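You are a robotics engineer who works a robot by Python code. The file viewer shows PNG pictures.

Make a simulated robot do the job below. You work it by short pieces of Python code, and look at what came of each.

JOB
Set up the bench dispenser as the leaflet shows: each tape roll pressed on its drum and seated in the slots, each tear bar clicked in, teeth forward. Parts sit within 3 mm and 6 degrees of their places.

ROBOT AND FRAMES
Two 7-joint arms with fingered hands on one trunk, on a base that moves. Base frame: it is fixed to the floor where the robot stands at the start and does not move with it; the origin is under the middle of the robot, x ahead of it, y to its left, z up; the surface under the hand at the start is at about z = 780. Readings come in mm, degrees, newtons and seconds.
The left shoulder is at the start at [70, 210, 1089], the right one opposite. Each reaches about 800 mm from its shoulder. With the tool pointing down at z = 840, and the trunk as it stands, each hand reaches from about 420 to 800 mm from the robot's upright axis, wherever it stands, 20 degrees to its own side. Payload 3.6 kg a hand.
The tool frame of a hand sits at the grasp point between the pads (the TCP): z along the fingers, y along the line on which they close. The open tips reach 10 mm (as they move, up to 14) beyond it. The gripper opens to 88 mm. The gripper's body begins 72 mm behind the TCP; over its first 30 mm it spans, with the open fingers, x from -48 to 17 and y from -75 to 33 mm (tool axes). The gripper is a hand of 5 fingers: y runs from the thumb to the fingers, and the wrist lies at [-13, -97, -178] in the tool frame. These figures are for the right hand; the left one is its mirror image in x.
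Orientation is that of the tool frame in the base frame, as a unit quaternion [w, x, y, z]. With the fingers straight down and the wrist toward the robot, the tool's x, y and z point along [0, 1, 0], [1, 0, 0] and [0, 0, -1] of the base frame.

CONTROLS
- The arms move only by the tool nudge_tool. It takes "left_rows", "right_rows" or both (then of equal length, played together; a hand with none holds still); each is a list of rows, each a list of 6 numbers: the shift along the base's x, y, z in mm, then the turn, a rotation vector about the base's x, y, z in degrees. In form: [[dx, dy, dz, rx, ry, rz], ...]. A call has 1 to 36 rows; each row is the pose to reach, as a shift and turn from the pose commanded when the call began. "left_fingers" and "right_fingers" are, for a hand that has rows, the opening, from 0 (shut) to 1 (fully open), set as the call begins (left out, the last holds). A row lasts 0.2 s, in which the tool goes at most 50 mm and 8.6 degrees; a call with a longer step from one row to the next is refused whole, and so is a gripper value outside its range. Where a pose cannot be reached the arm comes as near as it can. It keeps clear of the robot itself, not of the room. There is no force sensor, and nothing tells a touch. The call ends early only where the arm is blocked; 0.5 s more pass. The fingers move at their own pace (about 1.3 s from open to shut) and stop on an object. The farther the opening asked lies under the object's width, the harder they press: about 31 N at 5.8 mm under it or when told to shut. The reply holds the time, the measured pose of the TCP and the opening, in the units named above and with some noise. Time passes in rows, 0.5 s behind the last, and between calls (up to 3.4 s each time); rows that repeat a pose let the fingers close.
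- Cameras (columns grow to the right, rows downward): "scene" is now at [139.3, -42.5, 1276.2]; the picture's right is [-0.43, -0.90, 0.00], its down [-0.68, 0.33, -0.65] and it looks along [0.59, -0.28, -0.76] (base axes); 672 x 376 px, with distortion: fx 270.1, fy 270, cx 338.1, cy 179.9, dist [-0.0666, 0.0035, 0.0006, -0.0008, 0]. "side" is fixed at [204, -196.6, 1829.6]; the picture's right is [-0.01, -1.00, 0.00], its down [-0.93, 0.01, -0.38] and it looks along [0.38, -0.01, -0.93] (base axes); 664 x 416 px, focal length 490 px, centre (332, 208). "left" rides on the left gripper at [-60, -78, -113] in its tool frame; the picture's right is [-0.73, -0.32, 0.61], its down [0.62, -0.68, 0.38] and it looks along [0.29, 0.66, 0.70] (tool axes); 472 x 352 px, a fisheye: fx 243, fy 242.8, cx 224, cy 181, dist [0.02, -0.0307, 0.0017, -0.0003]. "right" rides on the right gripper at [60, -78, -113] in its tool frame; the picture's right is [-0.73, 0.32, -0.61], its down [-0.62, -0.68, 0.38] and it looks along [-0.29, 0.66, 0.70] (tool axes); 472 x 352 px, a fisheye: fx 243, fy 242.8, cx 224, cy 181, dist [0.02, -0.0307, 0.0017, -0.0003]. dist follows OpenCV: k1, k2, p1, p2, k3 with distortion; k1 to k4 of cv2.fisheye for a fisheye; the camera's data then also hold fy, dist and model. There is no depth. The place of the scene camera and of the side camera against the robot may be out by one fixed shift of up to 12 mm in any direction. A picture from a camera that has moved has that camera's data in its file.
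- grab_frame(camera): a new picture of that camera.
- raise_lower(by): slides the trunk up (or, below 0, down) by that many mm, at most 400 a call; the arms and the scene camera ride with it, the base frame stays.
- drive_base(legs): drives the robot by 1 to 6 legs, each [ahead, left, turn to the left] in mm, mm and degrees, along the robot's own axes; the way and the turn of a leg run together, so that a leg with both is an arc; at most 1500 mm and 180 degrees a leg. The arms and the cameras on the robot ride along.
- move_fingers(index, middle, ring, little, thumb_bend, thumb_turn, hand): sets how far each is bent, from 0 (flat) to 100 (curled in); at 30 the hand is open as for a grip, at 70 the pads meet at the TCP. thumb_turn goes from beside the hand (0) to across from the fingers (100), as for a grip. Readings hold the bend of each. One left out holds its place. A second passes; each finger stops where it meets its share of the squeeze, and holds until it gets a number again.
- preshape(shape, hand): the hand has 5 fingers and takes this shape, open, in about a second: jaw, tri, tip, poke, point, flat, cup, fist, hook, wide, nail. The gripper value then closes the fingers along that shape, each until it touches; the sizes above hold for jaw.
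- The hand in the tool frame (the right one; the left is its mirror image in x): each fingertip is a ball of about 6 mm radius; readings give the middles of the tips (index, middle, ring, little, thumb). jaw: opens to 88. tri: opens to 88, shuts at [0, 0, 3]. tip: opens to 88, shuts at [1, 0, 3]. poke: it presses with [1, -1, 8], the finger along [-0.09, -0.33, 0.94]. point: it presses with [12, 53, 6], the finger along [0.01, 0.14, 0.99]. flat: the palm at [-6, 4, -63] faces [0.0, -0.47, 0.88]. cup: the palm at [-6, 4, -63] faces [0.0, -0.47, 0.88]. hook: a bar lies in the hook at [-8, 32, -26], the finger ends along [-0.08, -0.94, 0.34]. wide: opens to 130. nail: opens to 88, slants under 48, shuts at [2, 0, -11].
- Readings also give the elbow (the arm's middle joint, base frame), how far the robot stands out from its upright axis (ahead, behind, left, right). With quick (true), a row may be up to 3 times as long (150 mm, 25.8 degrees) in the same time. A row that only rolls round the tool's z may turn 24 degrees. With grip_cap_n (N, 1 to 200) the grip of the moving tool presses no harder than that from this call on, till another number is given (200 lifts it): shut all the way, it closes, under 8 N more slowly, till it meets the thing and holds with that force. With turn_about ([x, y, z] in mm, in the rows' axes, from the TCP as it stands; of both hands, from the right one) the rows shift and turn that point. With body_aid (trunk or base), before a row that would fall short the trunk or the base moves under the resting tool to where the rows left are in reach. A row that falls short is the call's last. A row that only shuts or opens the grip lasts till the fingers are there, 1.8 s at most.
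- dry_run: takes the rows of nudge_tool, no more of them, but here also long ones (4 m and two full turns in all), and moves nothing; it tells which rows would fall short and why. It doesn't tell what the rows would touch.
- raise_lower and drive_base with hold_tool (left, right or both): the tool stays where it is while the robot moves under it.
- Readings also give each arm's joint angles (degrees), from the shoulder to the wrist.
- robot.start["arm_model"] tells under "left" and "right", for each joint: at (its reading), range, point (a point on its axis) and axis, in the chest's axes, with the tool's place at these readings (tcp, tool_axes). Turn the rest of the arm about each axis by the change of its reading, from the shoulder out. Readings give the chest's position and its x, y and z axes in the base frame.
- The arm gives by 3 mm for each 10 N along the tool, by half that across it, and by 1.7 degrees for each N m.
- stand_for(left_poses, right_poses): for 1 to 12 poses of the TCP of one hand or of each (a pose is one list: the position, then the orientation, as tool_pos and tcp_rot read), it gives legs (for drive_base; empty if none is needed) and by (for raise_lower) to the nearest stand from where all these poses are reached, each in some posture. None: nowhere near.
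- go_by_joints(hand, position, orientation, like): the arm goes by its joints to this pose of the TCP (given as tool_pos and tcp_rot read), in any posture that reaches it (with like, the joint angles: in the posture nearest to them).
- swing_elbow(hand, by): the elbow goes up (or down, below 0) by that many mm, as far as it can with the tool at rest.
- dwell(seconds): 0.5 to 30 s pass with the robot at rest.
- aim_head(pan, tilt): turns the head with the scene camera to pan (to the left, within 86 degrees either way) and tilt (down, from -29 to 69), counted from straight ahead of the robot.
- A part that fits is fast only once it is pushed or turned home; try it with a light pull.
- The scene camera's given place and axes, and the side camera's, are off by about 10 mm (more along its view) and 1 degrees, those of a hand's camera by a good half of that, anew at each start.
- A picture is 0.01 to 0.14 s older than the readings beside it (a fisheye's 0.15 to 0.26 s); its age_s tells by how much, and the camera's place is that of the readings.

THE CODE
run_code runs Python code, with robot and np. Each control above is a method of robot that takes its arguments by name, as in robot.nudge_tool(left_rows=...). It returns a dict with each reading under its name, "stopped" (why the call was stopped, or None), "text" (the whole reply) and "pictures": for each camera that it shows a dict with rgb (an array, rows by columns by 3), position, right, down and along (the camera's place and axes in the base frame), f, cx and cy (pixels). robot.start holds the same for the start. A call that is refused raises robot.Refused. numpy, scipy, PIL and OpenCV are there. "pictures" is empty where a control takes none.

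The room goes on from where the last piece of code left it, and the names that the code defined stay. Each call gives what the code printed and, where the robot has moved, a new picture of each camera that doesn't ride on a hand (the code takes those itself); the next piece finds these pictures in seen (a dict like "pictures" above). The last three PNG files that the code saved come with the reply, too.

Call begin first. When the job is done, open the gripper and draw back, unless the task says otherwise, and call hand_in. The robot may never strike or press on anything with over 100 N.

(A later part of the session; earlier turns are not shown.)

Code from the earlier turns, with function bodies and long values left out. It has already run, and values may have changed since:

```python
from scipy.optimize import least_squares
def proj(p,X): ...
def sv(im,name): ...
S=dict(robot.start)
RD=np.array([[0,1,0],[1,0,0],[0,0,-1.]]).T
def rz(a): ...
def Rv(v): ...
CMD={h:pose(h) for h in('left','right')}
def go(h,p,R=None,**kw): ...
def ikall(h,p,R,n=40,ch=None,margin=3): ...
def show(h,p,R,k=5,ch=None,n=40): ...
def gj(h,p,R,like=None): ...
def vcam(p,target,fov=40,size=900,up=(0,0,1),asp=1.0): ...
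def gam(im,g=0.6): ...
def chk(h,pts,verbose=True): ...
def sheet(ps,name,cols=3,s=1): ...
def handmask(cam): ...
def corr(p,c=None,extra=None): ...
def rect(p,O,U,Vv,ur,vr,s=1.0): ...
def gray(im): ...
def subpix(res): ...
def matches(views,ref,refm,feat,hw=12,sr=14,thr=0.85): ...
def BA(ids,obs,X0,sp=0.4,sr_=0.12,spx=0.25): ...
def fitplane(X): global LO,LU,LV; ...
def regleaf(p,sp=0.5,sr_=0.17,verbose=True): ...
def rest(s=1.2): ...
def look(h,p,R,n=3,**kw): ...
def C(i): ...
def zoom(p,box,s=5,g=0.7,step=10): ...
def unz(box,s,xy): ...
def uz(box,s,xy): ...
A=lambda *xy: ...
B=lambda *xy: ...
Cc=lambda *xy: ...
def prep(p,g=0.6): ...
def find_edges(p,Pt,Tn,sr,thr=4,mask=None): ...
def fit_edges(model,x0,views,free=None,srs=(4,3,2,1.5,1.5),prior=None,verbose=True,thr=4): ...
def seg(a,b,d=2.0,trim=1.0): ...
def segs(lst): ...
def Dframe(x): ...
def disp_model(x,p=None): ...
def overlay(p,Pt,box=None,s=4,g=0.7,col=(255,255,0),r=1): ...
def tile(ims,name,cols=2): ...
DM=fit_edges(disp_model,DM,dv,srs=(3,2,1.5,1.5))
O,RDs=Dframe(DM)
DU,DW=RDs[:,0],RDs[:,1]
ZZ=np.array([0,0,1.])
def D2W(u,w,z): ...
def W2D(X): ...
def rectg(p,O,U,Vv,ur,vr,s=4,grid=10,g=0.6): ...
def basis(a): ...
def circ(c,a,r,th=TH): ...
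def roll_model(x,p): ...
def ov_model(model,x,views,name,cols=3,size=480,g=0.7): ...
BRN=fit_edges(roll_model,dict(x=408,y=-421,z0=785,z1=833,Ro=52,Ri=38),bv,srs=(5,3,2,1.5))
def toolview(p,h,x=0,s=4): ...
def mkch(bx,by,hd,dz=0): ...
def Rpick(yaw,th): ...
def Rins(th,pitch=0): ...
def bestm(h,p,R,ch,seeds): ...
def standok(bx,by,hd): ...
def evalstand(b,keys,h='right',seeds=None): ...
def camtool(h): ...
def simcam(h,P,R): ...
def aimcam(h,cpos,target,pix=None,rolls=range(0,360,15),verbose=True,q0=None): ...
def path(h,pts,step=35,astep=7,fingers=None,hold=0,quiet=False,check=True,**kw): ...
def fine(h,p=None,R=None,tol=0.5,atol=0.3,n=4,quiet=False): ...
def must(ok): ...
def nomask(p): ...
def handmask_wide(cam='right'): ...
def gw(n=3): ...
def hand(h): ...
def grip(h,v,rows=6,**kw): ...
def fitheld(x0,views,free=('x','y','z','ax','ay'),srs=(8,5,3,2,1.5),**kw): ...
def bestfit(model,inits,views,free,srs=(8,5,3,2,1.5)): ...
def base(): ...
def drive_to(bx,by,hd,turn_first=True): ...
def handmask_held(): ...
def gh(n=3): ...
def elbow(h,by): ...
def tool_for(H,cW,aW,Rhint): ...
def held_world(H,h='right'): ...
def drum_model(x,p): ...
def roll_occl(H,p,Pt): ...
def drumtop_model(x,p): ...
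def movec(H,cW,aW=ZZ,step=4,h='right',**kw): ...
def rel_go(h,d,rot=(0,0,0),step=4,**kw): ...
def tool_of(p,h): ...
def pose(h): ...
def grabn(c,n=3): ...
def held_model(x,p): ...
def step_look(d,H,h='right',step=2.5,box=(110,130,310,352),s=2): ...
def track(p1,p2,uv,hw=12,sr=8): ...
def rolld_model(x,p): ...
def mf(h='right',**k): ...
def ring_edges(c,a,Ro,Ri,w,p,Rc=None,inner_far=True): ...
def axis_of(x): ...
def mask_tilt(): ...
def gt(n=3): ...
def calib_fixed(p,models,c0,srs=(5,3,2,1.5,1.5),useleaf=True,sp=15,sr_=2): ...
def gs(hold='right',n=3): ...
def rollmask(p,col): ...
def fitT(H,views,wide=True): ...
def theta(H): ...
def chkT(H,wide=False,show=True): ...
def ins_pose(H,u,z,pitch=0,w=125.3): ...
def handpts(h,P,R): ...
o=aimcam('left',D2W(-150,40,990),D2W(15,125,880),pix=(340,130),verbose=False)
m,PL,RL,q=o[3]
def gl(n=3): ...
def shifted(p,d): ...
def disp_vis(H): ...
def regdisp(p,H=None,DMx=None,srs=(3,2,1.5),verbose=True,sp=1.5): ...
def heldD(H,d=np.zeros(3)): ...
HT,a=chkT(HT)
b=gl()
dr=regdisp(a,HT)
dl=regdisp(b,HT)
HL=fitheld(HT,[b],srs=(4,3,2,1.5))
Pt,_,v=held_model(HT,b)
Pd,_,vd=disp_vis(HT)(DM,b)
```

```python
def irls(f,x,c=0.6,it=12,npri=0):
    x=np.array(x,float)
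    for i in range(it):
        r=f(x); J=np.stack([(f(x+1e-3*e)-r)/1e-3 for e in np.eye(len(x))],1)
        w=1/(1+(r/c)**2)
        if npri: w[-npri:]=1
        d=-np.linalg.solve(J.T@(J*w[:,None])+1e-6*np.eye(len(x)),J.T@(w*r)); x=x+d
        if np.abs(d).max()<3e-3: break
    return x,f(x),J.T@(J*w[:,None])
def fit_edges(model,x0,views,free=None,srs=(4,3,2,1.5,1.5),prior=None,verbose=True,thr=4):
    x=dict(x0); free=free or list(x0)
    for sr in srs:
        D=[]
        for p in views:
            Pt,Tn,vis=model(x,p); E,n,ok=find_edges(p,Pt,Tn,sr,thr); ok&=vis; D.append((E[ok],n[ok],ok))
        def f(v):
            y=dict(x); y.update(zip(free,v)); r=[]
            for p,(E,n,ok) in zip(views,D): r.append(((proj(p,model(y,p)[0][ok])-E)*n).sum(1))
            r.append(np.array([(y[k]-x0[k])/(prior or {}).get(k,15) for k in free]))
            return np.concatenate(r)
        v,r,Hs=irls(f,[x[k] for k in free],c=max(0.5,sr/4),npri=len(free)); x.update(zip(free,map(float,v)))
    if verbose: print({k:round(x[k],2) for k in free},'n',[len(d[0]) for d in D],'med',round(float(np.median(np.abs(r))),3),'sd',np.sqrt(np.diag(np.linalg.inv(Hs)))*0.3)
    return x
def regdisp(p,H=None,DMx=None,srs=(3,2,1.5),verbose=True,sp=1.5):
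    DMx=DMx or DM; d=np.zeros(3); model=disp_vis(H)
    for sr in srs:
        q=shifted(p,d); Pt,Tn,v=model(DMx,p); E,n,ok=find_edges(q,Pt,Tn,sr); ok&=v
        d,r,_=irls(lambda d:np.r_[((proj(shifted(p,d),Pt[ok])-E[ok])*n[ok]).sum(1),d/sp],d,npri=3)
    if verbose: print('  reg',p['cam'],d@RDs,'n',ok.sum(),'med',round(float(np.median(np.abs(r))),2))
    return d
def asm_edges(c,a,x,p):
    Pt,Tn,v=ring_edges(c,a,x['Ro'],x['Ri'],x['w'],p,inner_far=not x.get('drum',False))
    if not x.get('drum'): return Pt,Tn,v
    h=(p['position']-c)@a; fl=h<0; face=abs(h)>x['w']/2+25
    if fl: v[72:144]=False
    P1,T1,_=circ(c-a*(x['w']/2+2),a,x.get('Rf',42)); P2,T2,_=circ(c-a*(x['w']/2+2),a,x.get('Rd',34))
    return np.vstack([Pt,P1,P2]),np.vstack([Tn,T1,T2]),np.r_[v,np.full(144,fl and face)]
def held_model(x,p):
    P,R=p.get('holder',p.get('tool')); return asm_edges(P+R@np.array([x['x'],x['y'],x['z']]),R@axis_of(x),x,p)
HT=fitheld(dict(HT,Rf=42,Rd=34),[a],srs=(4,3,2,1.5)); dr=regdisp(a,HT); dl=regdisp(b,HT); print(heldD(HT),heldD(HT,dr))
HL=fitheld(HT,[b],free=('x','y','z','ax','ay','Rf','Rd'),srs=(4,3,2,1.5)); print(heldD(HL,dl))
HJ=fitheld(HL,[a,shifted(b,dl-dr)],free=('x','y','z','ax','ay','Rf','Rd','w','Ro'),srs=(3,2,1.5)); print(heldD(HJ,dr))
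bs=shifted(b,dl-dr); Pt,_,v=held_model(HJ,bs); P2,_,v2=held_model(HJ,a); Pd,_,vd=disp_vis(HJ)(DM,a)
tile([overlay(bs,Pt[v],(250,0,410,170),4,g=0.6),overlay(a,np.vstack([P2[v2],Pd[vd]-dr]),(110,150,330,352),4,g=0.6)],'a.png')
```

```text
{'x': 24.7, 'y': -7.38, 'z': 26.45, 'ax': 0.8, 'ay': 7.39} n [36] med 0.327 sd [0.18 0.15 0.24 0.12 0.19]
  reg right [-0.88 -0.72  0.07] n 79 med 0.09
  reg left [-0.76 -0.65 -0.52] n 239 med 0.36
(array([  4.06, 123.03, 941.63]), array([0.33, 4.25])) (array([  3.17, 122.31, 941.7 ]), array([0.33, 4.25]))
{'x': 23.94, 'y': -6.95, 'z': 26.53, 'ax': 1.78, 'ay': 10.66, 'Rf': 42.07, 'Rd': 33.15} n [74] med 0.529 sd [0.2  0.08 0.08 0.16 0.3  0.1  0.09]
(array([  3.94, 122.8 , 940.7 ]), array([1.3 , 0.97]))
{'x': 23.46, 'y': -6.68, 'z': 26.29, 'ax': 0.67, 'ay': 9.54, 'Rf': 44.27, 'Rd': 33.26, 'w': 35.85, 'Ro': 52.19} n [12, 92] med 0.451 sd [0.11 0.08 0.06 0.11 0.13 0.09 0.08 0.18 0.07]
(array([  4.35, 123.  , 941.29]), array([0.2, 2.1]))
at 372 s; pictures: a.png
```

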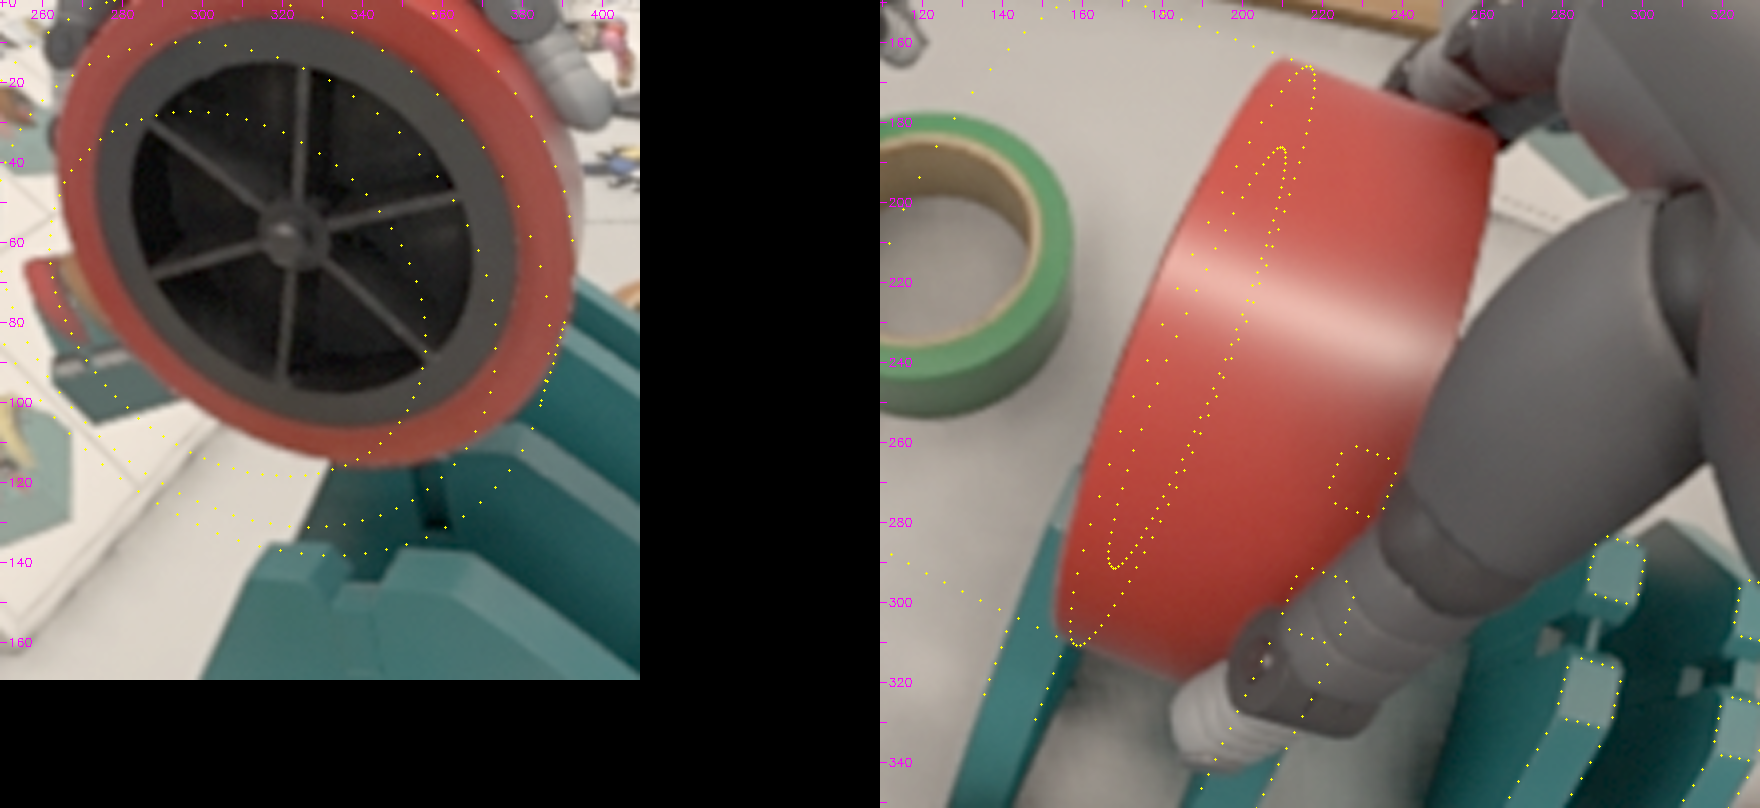

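```python
def ring_edges(c,a,Ro,Ri,w,p,Rc=None,inner_far=True):
    cp=p['position']; P=[];Tn=[];V=[]
    for s in(1,-1):
        n=a*s; P1,T1,N1=circ(c+n*w/2,a,Ro); P2,T2,N2=circ(c+n*w/2,a,Ri); h=(cp-c)@n-w/2
        d1=cp-P1; v1=(h>8)|((d1*N1).sum(1)/np.linalg.norm(d1,axis=1)>0.1)
        if h>0: v2=np.full(72,h>15)
        else:
            d=cp-P2; hit=P2+d*(w/np.maximum(-d@n,1e-6))[:,None]; v2=(np.linalg.norm(hit-(c-n*w/2),axis=1)<Ri-3)&inner_far&(-h>w+15)
        P+=[P1,P2];Tn+=[T1,T2];V+=[v1,v2]
    h=cp-c; h=h-a*(h@a); L=np.linalg.norm(h); e1=h/L; e2=np.cross(a,e1); da=np.arccos(min(1,Ro/L))
    P5,T5=segs([(c+Ro*(np.cos(da)*e1+k*np.sin(da)*e2)-a*w/2,c+Ro*(np.cos(da)*e1+k*np.sin(da)*e2)+a*w/2,10) for k in(-1,1)])
    return np.vstack(P+[P5]),np.vstack(Tn+[T5]),np.concatenate(V+[np.full(20,L>Ro+15)])
def asm_edges(c,a,x,p):
    Pt,Tn,v=ring_edges(c,a,x['Ro'],x['Ri'],x['w'],p,inner_far=not x.get('drum',False))
    if not x.get('drum'): return Pt,Tn,v
    h=(p['position']-c)@a; v[216:288]=False
    P1,T1,_=circ(c-a*(x['w']/2+2),a,x.get('Rf',42)); P2,T2,_=circ(c-a*(x['w']/2+2),a,x.get('Rd',34))
    return np.vstack([Pt,P1,P2]),np.vstack([Tn,T1,T2]),np.r_[v,np.full(144,-h>x['w']/2+25)]
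HT=dict(HT,x=-4.5,y=-5.2,z=10.7,ax=0.5,ay=9.5,Rf=42,Rd=34)
HT=fitheld(HT,[a],srs=(4,3,2,1.5)); dr=regdisp(a,HT); dl=regdisp(b,HT); print(heldD(HT),heldD(HT,dr))
HL=fitheld(HT,[b],free=('x','y','z','ax','ay','Rf','Rd'),srs=(4,3,2,1.5)); print(heldD(HL,dl))
HJ=fitheld(dict(HT,Rf=HL['Rf'],Rd=HL['Rd']),[a,shifted(b,dl-dr)],free=('x','y','z','ax','ay','Rf','Rd','w','Ro'),srs=(3,2,1.5)); print(heldD(HJ,dr))
bs=shifted(b,dl-dr); Pt,_,v=held_model(HJ,bs); P2,_,v2=held_model(HJ,a); Pd,_,vd=disp_vis(HJ)(DM,a)
tile([overlay(bs,Pt[v],(250,0,410,170),4,g=0.6),overlay(a,np.vstack([P2[v2],Pd[vd]-dr]),(110,150,330,352),4,g=0.6)],'a.png')
```

```text
{'x': -5.32, 'y': -6.19, 'z': 10.13, 'ax': 1.48, 'ay': 8.6} n [49] med 0.179 sd [0.12 0.12 0.18 0.11 0.2 ]
  reg right [-0.86 -0.73  0.03] n 89 med 0.11
  reg left [-1.04 -0.61 -0.36] n 255 med 0.36
(array([ 38.21, 124.01, 942.87]), array([1.01, 3.03])) (array([ 37.35, 123.27, 942.89]), array([1.01, 3.03]))
{'x': -4.92, 'y': -6.13, 'z': 10.78, 'ax': 2.35, 'ay': 10.32, 'Rf': 42.1, 'Rd': 33.86} n [213] med 0.176 sd [0.15 0.08 0.04 0.12 0.14 0.05 0.04]
(array([ 36.52, 123.46, 942.11]), array([1.86, 1.31]))
{'x': -4.86, 'y': -6.05, 'z': 11.1, 'ax': 2.12, 'ay': 9.87, 'Rf': 42.14, 'Rd': 33.91, 'w': 35.63, 'Ro': 52.22} n [48, 213] med 0.175 sd [0.07 0.04 0.04 0.07 0.09 0.05 0.04 0.08 0.04]
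(array([ 36.51, 123.42, 942.23]), array([1.63, 1.76]))
at 372 s; pictures: a.png
```

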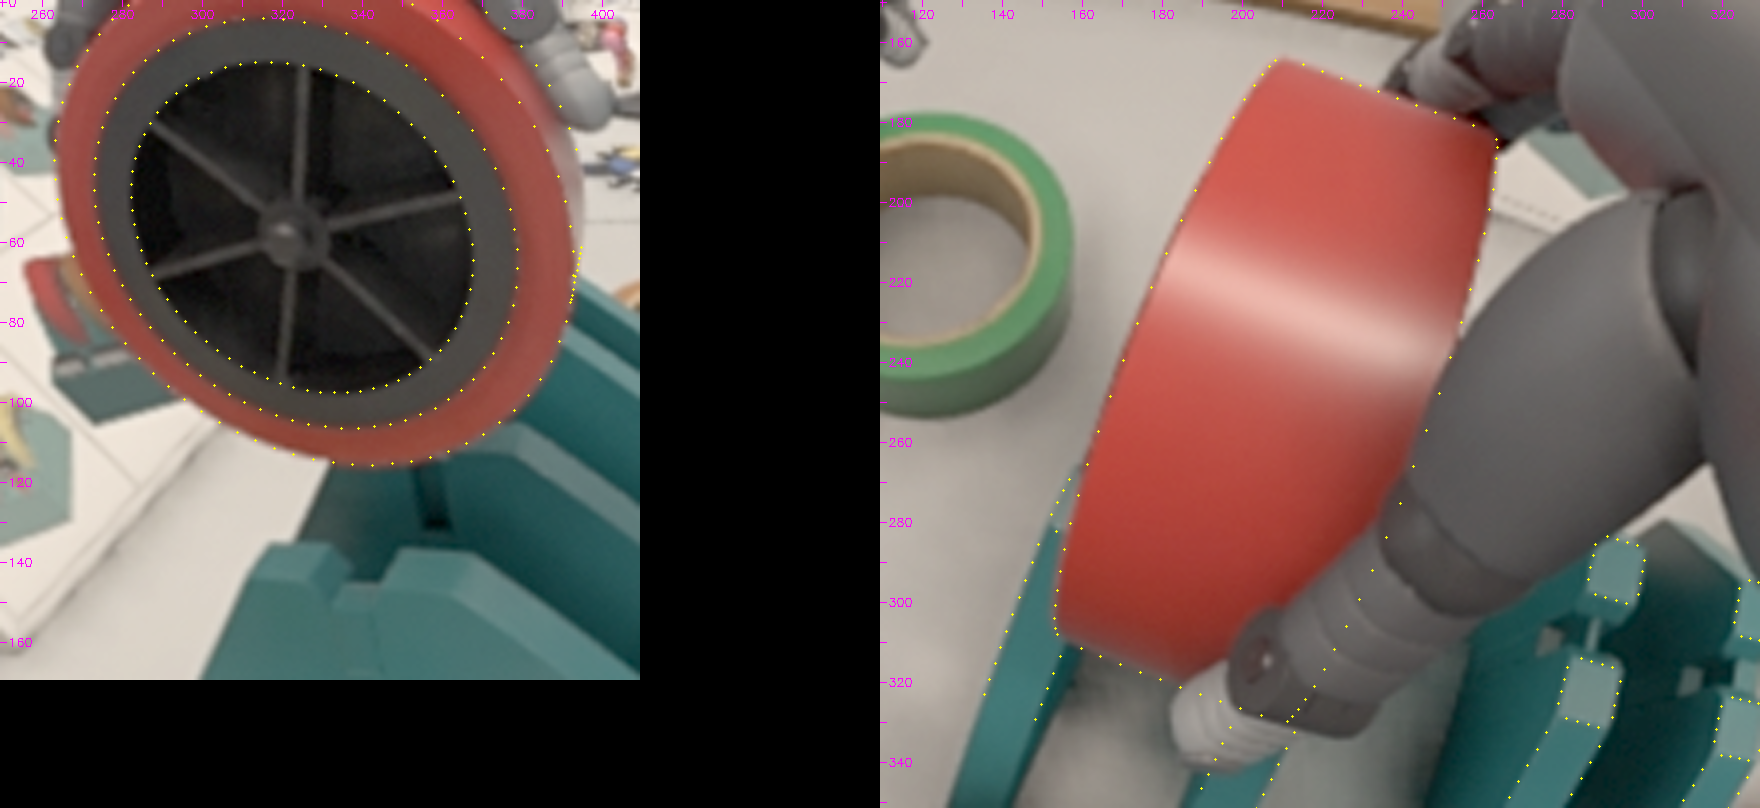

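```python
def measure(H,show=True):
    a=gt(); b=gl(); dr=regdisp(a,H,verbose=False); dl=regdisp(b,H,verbose=False); bs=shifted(b,dl-dr)
    H=fitheld(H,[a,bs],srs=(5,3,2,1.5),verbose=False); c,ang=heldD(H,dr)
    Pt,Tn,v=held_model(H,bs); E,n,ok=find_edges(bs,Pt,Tn,1.5); ok&=v; med=np.median(np.abs(((proj(bs,Pt)-E)*n).sum(1)[ok]))
    print('D',c,'yaw,tilt',ang,'| held',np.array([H['x'],H['y'],H['z']]),np.array(theta(H)),'| reg',dr@RDs,dl@RDs,'med',round(med,2),'err',pose('right')[0]-CMD['right'][0],'gap',S['right_finger_gap'])
    P2,_,v2=held_model(H,a); Pd,_,vd=disp_vis(H)(DM,a)
    global LAST; LAST=[overlay(bs,Pt[v],(250,20,450,220),4,g=0.6),overlay(a,np.vstack([P2[v2],Pd[vd]-dr]),(110,150,330,352),4,g=0.6)]
    return H,dr,c,ang
def servo(H,dr,u,z,w=125.3,step=3,gain=1.0):
    c,a_=held_world(H); tgt=D2W(u,w,z)-dr; tgt[:2]=c[:2]+(tgt[:2]-c[:2])*gain; aw=a_+(DU-a_)*gain
    must(movec(H,tgt,aw/np.linalg.norm(aw),step=step,astep=1.5,quiet=True)); rest(1.2); return measure(H)
HT=HJ
HT,dr,c,ang=servo(HT,dr,35,934)
HT,dr,c,ang=servo(HT,dr,35,927)
HT,dr,c,ang=servo(HT,dr,35,919)
tile(LAST,'a.png')
```

```text
D [ 36.55 124.77 933.46] yaw,tilt [0.1  0.43] | held [-5.1  -5.89 11.2 ] [61.3   1.99] | reg [-1.3   0.74 -0.64] [-1.06 -0.6  -0.3 ] med 0.2 err [-1.92 -2.13  1.46] gap 95.2
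D [ 34.63 125.73 926.81] yaw,tilt [-0.38  0.22] | held [-5.27 -5.87 11.35] [61.03  2.04] | reg [-1.28 -0.6  -1.35] [-1.11 -0.59 -0.29] med 0.22 err [-0.19 -2.21  2.23] gap 95.2
D [ 34.66 124.5  918.49] yaw,tilt [0.33 0.55] | held [-5.39 -5.93 11.25] [60.66  2.24] | reg [-1.37  0.74  1.5 ] [-1.19 -0.62 -0.33] med 0.25 err [-2.01 -1.2  -1.18] gap 95.3
at 378 s; pictures: scene, side, a.png
```

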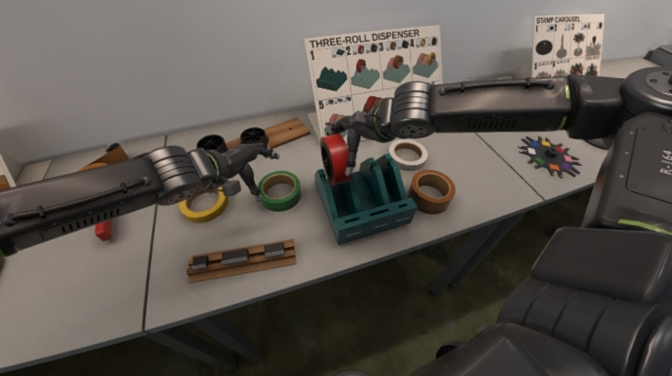

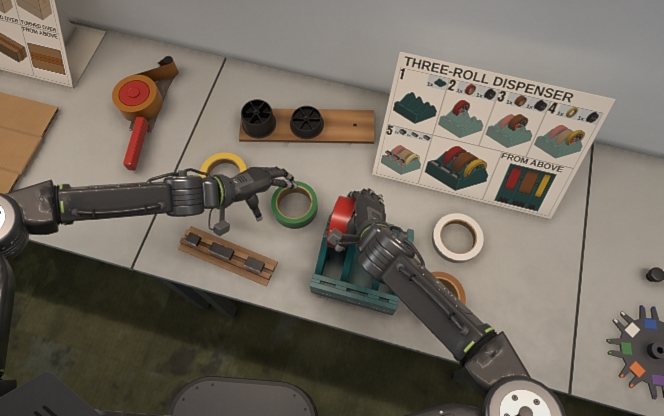

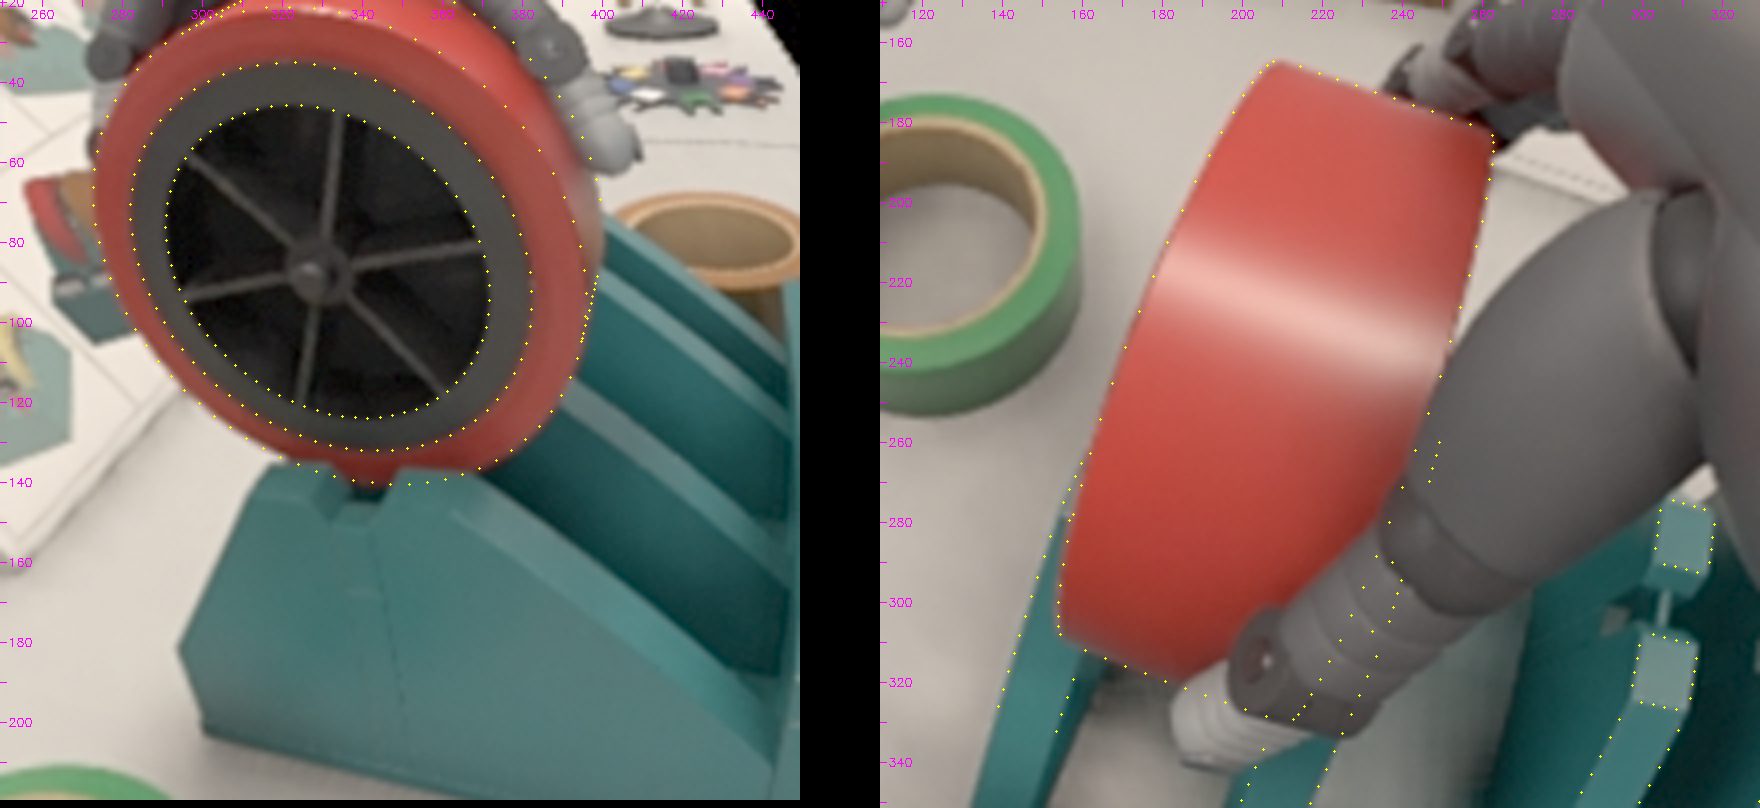

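```python
def measure(H,show=True):
    a=gt(); b=gl(); dl=regdisp(b,H,verbose=False); dr=DR0.copy()
    d2=regdisp(shifted(a,dr),H,verbose=False,sp=0.35); dr=dr+d2; bs=shifted(b,dl-dr)
    H=fitheld(H,[a,bs],srs=(5,3,2,1.5),verbose=False); c,ang=heldD(H,dr)
    Pt,Tn,v=held_model(H,bs); E,n,ok=find_edges(bs,Pt,Tn,1.5); ok&=v; med=np.median(np.abs(((proj(bs,Pt)-E)*n).sum(1)[ok]))
    print('D',c,'yaw,tilt',ang,'| held',np.array([H['x'],H['y'],H['z']]),np.array(theta(H)),'| reg',dr@RDs,dl@RDs,'med',round(med,2),'err',(pose('right')[0]-CMD['right'][0])@RDs,'gap',S['right_finger_gap'])
    P2,_,v2=held_model(H,a); Pd,_,vd=disp_vis(H)(DM,a)
    global LAST; LAST=[overlay(bs,Pt[v],(250,20,450,220),4,g=0.6),overlay(a,np.vstack([P2[v2],Pd[vd]-dr]),(110,150,330,352),4,g=0.6)]
    return H,dr,c,ang
DR0=RDs@np.array([-1.2,-0.6,0])
for z in (911,902,890):
    zc=c[2]; Hp=HT
    HT,dr,c,ang=servo(HT,dr,35.3,z,step=2.5,gain=0.7)
    if c[2]-z>3 or abs(HT['z']-Hp['z'])>1.5: print('held up?'); break
tile(LAST,'a.png')
```

```text
D [ 34.77 124.82 910.53] yaw,tilt [ 0.42 -0.1 ] | held [-5.23 -6.   11.38] [60.81  2.33] | reg [-0.96 -0.64  0.13] [-1.72 -0.62 -0.12] med 0.29 err [ 1.17 -0.42 -0.22] gap 95.3
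D [ 35.18 126.12 902.41] yaw,tilt [-0.24  0.54] | held [-5.89 -5.82 11.77] [60.07  2.14] | reg [-1.23 -0.31 -0.37] [-1.13 -0.66 -0.39] med 0.32 err [1.16 0.07 1.34] gap 95.3
D [ 35.75 124.99 889.23] yaw,tilt [-0.24  0.66] | held [-5.91 -6.11 11.04] [59.47  2.23] | reg [ 0.31 -0.37  0.24] [-1.   -0.69 -0.47] med 0.31 err [-0.23 -0.14 -0.66] gap 95.2
at 386 s; pictures: scene, side, a.png
```

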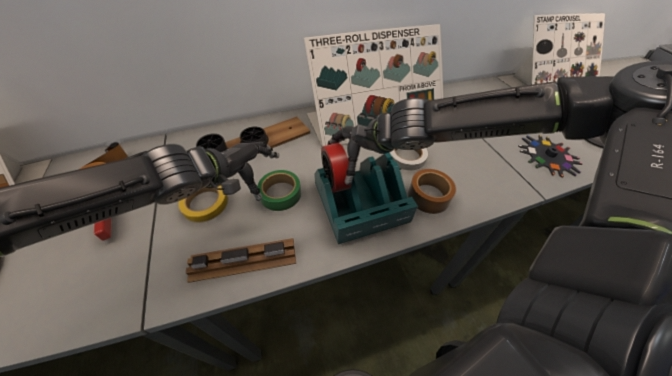

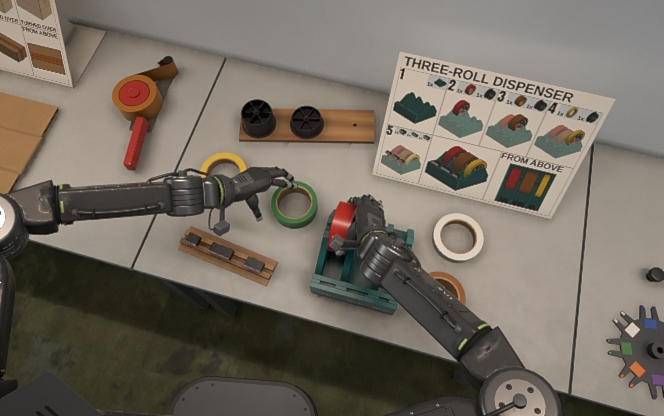

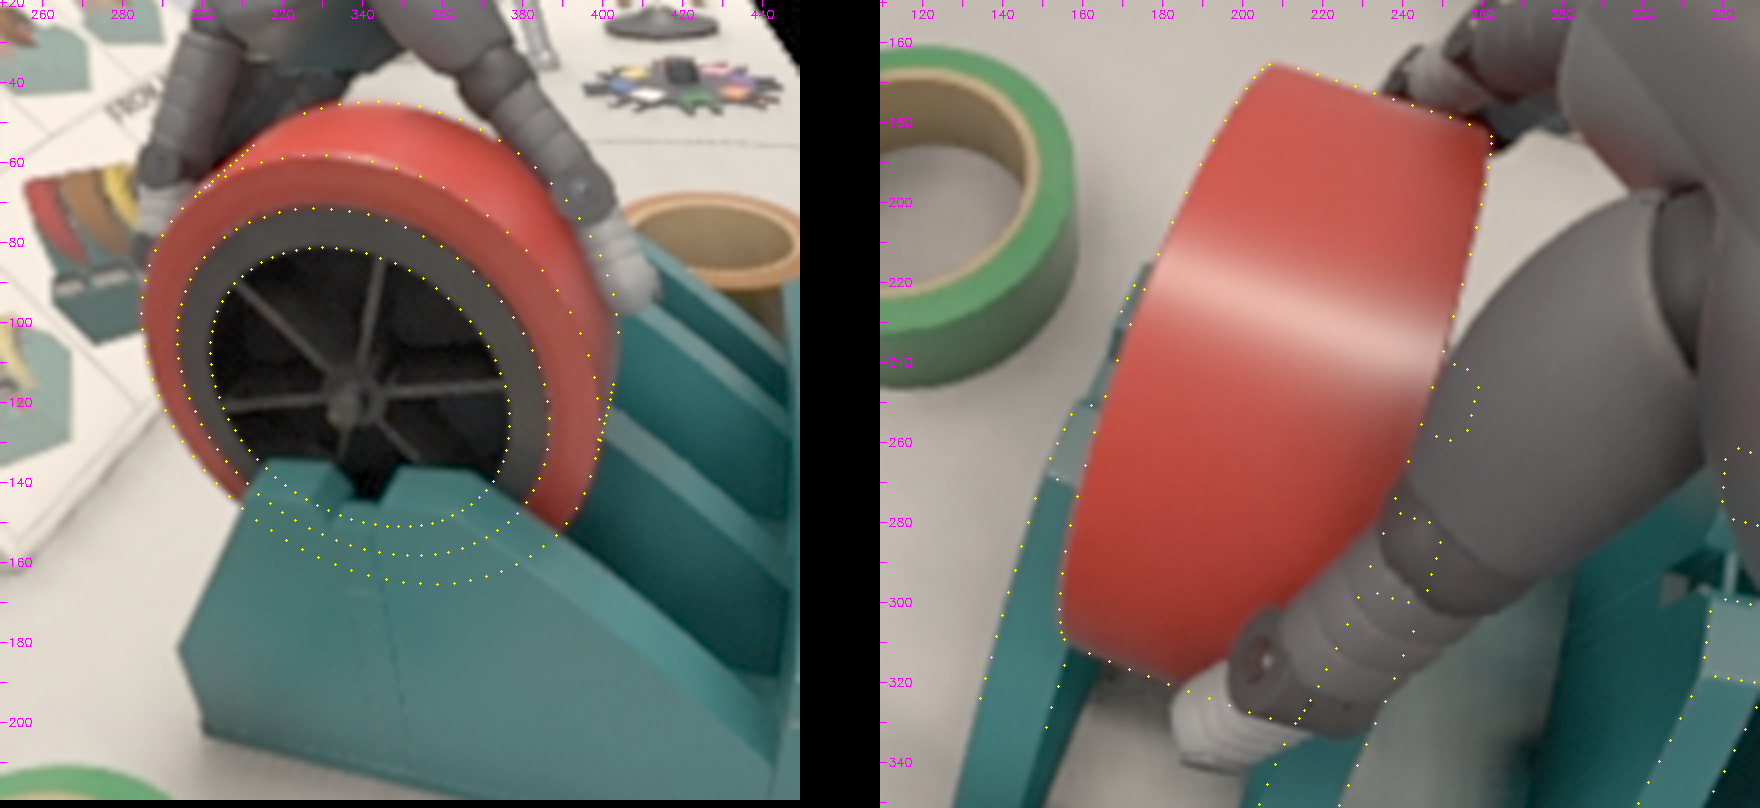

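```python
def wall_h(w): return np.interp(w,[-1,0,28,28.1,101,150,186,187],[0,845,845,818,873,873,820,0])
def wall_vis(p,Pt):
    A_=W2D(Pt); c=W2D(p['position']); vis=np.ones(len(Pt),bool)
    for u in (0,14,56,70,124.5,138.7,168.5,182.5):
        with np.errstate(all='ignore'): s=(u-A_[:,0])/(c[0]-A_[:,0])
        Q=A_+(c-A_)*s[:,None]; vis&=~((s>0)&(s<1)&(Q[:,2]<wall_h(Q[:,1])+2))
    return vis
def held_model(x,p):
    P,R=p.get('holder',p.get('tool')); Pt,Tn,v=asm_edges(P+R@np.array([x['x'],x['y'],x['z']]),R@axis_of(x),x,p)
    return Pt,Tn,v&wall_vis(p,Pt)
for z in (878,869,861,854):
    Hp=HT
    HT,dr,c,ang=servo(HT,dr,35.1,z,step=2.5,gain=0.6)
    if c[2]-z>3 or abs(HT['z']-Hp['z'])>1.5: print('held up?'); break
tile(LAST,'a.png')
```

```text
D [ 34.95 123.96 877.64] yaw,tilt [0.17 0.29] | held [-5.85 -5.01 12.06] [59.85  2.03] | reg [-1.27 -0.27 -0.34] [-1.18 -0.78 -0.46] med 0.34 err [ 1.33 -2.54  0.41] gap 94.9
D [ 35.57 125.57 870.57] yaw,tilt [-0.18  1.16] | held [-6.77 -6.08 12.06] [58.59  2.03] | reg [-0.47 -0.42 -0.45] [-0.68 -0.77 -0.58] med 0.35 err [ 0.38 -0.53  2.56] gap 94.9
D [ 35.96 125.57 860.4 ] yaw,tilt [0.13 1.83] | held [-7.11 -6.89 11.24] [57.39  2.36] | reg [-0.88 -1.13 -0.1 ] [-0.68 -0.67 -0.45] med 0.32 err [0.75 1.16 1.08] gap 94.7
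D [ 34.97 124.79 853.32] yaw,tilt [0.14 0.59] | held [-7.18 -5.45 12.31] [57.43  2.22] | reg [-0.46 -0.51 -0.42] [-0.68 -0.69 -0.49] med 0.44 err [ 0.3  -1.51  1.65] gap 94.6
at 396 s; pictures: scene, side, a.png
```

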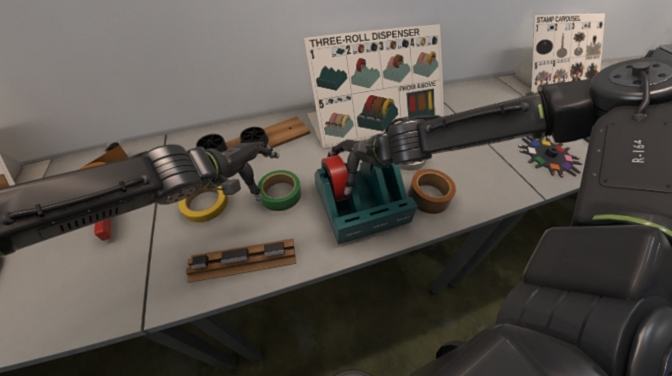

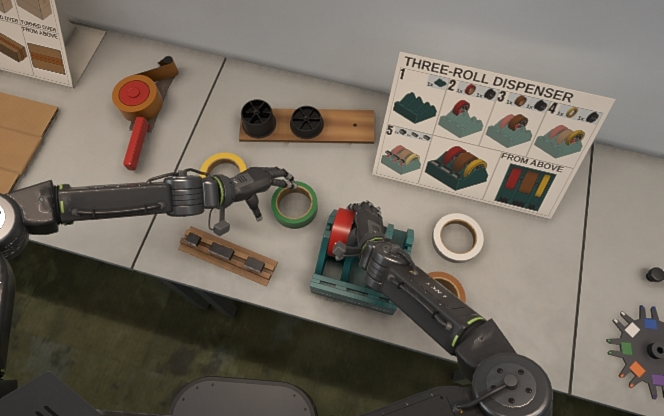

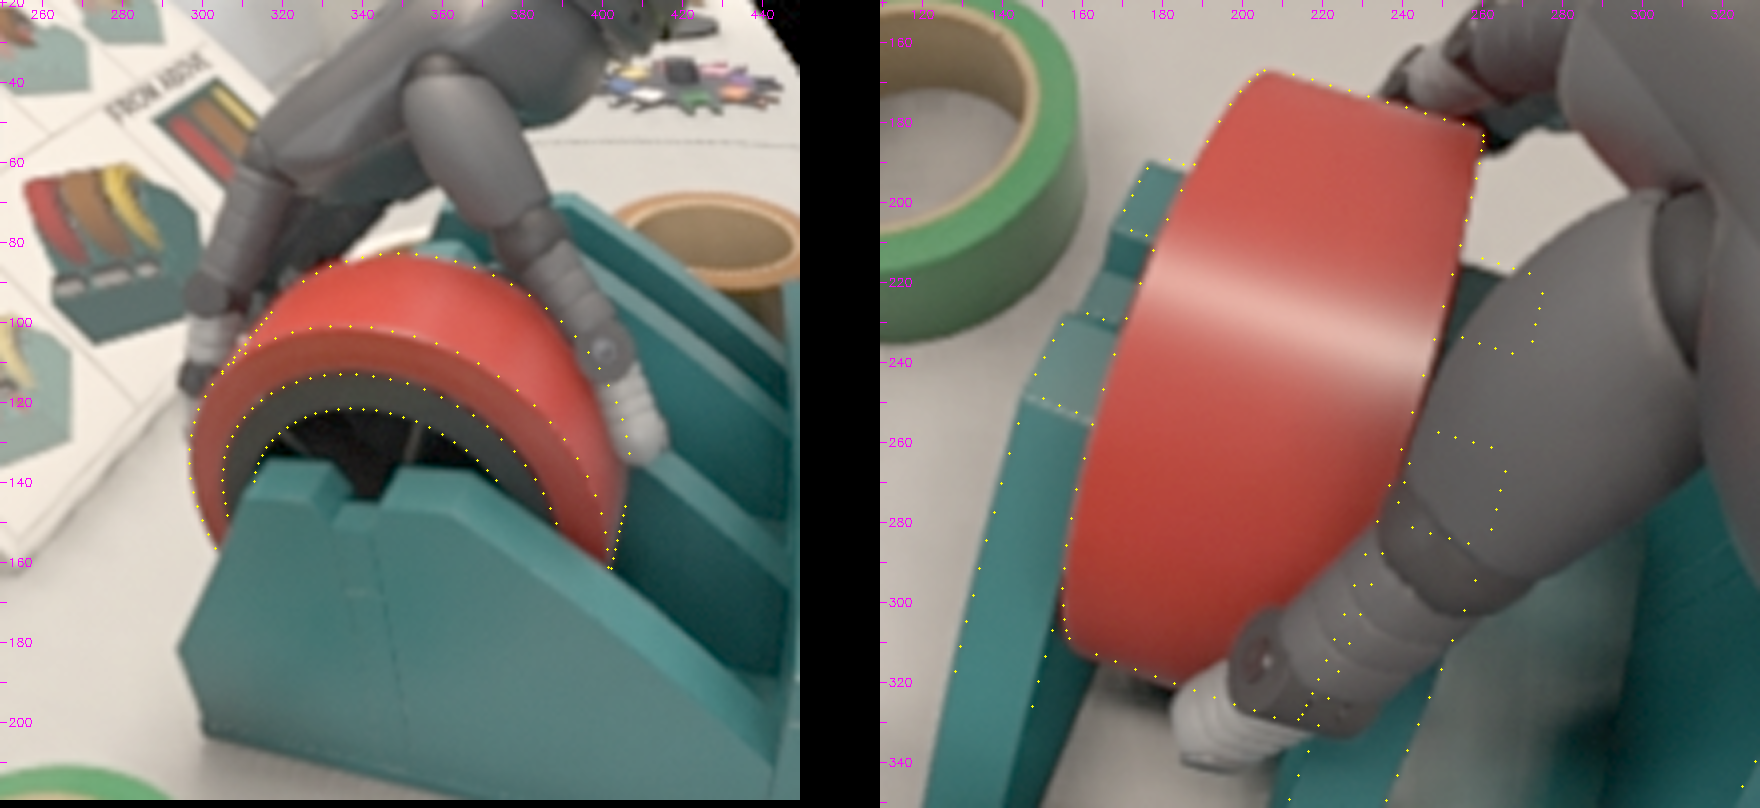

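```python
must(rel_go('right',(0,0,-3.5),step=2,quiet=True)); rest(); HT,dr,c,ang=measure(HT)
must(rel_go('right',(0,0,2.5),step=2,quiet=True))
r=grip('right',1.0,5); rest(0.6)
Pn,Rn=CMD['right']
must(go('right',Pn-Rn[:,2]*25+ZZ*10,Rn,step=6)); must(rel_go('right',(0,0,60),step=15)); rest()
def seat_model(x,p):
    a_=Rv(DW*x['tilt']*-1+ZZ*x['yaw'])@DU; Pt,Tn,v=asm_edges(D2W(x['u'],x['v'],x['z']),a_,x,p); return Pt,Tn,v&wall_vis(p,Pt)
b=gl(); a=gw(); dl=regdisp(b); dr=regdisp(a)
SR=fit_edges(seat_model,dict(u=35,v=125.3,z=854,yaw=0,tilt=0,Ro=52.2,Ri=38.2,w=35.6,drum=True),[shifted(b,dl),shifted(a,dr)],free=['u','v','z','yaw','tilt'],srs=(3,2,1.5))
tile([zoom(b,(250,20,450,220),4),zoom(a,(60,150,280,352),4)],'a.png')
```

```text
D [ 35.31 125.21 852.66] yaw,tilt [-0.08 -0.04] | held [-5.94 -5.12 12.06] [58.18  2.01] | reg [-1.46 -0.37 -0.12] [ 0.04 -0.83 -0.19] med 0.43 err [ 2.54 -1.61  3.34] gap 94.9
right gap 129.6 bend [13.0, 15.0, 12.0, 0.0, 0.0, 100.0] tips [[5.1, 70.7, -12.3], [-8.5, 70.7, -10.8], [-23.5, 72.5, -14.8], [-37.6, 66.6, -32.4], [2.3, -71.5, -13.7]]
right pos [ 539.66 -236.61  896.32] err [-1.32  0.31 -0.19] rerr [ 0.03  0.04 -0.12] gap 129.7 J [-40. 111.  16. 120.  48. -19. 101.] t 403.3
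right pos [ 538.52 -237.24  955.85] err [-2.46 -0.32 -0.66] rerr [ 0.04  0.02 -0.08] gap 129.7 J [-23. 122.   3. 122.  64. -14.  96.] t 405.4
  reg left [ 0.24 -0.89 -0.27] n 299 med 0.39
  reg right [-1.69  0.69  0.68] n 101 med 0.17
{'u': 35.64, 'v': 125.42, 'z': 852.77, 'yaw': -0.51, 'tilt': 0.82} n [136, 69] med 0.254 sd [0.07 0.04 0.05 0.07 0.1 ]
at 407 s; pictures: scene, side, a.png
```

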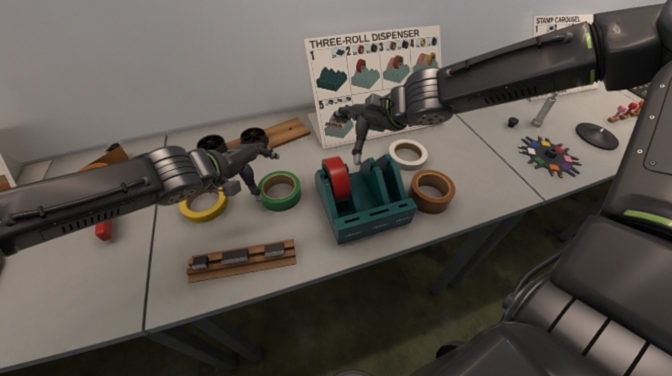

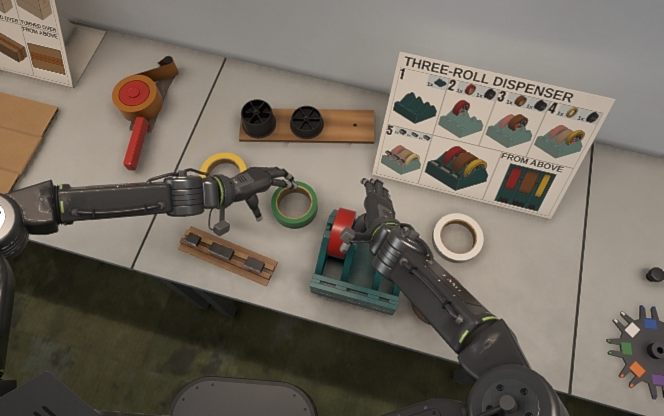

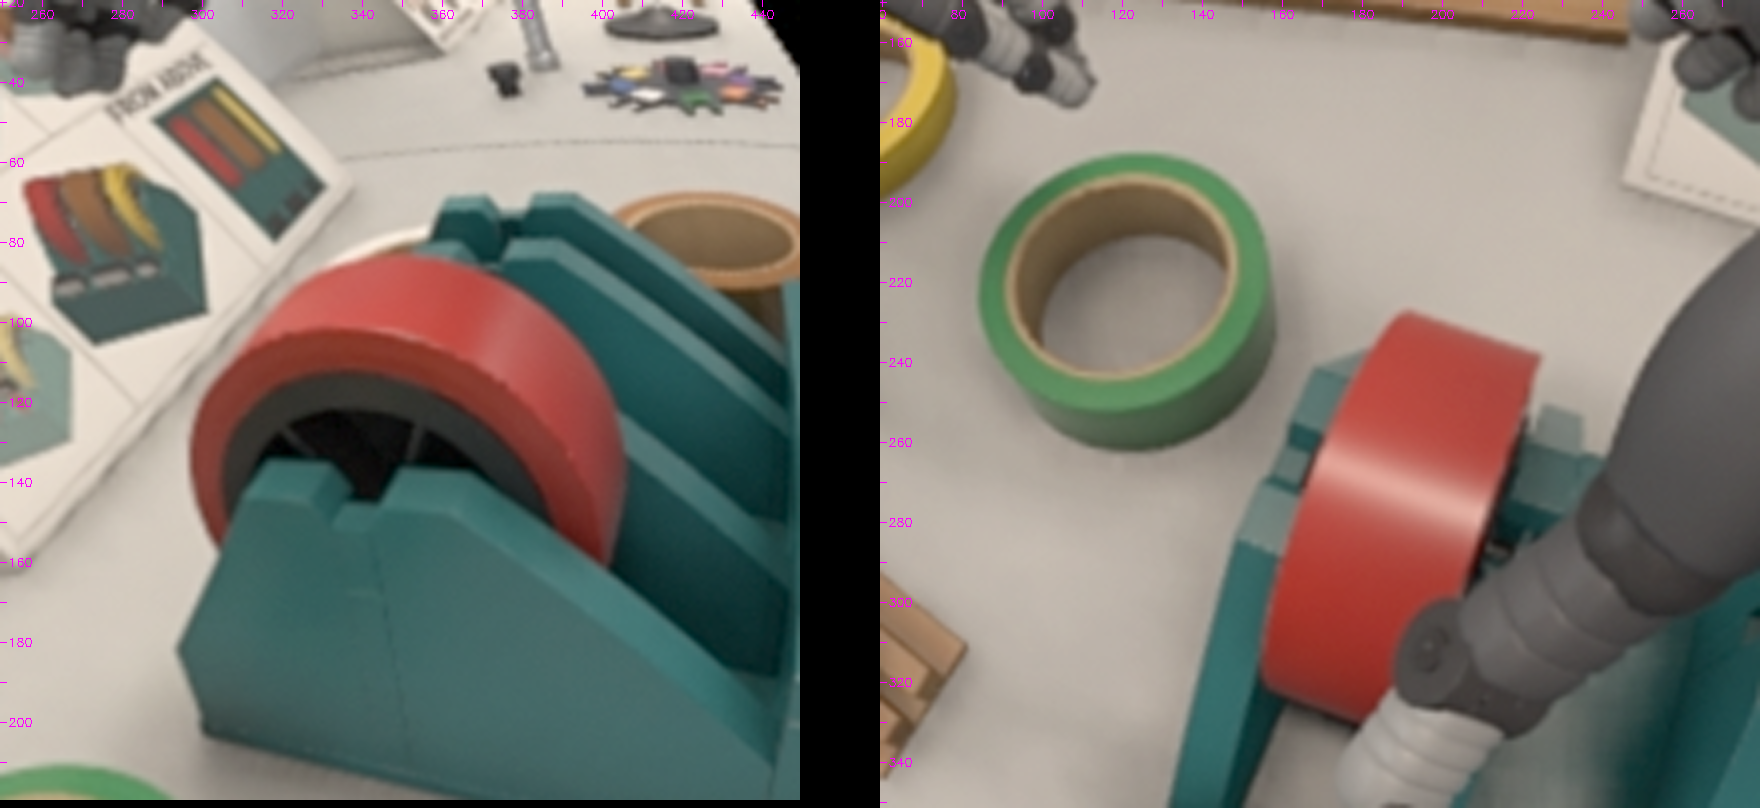

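```python
must(path('left',[(CMD['left'][0]+np.array([-20,40,80]),CMD['left'][1]),((520,230,1030),rz(-35)@RD)],step=35))
Rg=rz(-16)@RD; cB=np.array([BRN['x'],BRN['y'],0]); Pg=cB+4*Rg[:,0]+ZZ*807
must(path('right',[(CMD['right'][0]+ZZ*15,CMD['right'][1]),(Pg+ZZ*150,Rg),(Pg+ZZ*85,Rg)],step=25,astep=5)); rest()
a=gw(); x=fit_edges(roll_model,dict(BRN,z0=780,z1=827.5),[a],free=['x','y'],srs=(6,4,3,2,1.5))
Pt,_,v=roll_model(x,a); sv(overlay(a,Pt[v],(0,0,472,352),2),'a.png')
```

```text
left pos [ 521.46  229.52 1029.18] err [ 1.46 -0.48 -0.82] rerr [-0.11  0.16  0.14] gap 87.5 J [ 137.   65. -123.  129.   90.  -54.   35.] t 409.6
right pos [ 407.29 -417.38  893.68] err [-1.81  0.32  1.68] rerr [ 0.18 -0.04  0.18] gap 129.7 J [  5. 125. -42. 123.  52. -15.  72.] t 413.4
{'x': 406.19, 'y': -421.97} n [180] med 0.326 sd [0.04 0.04]
at 415 s; pictures: scene, side, a.png
```

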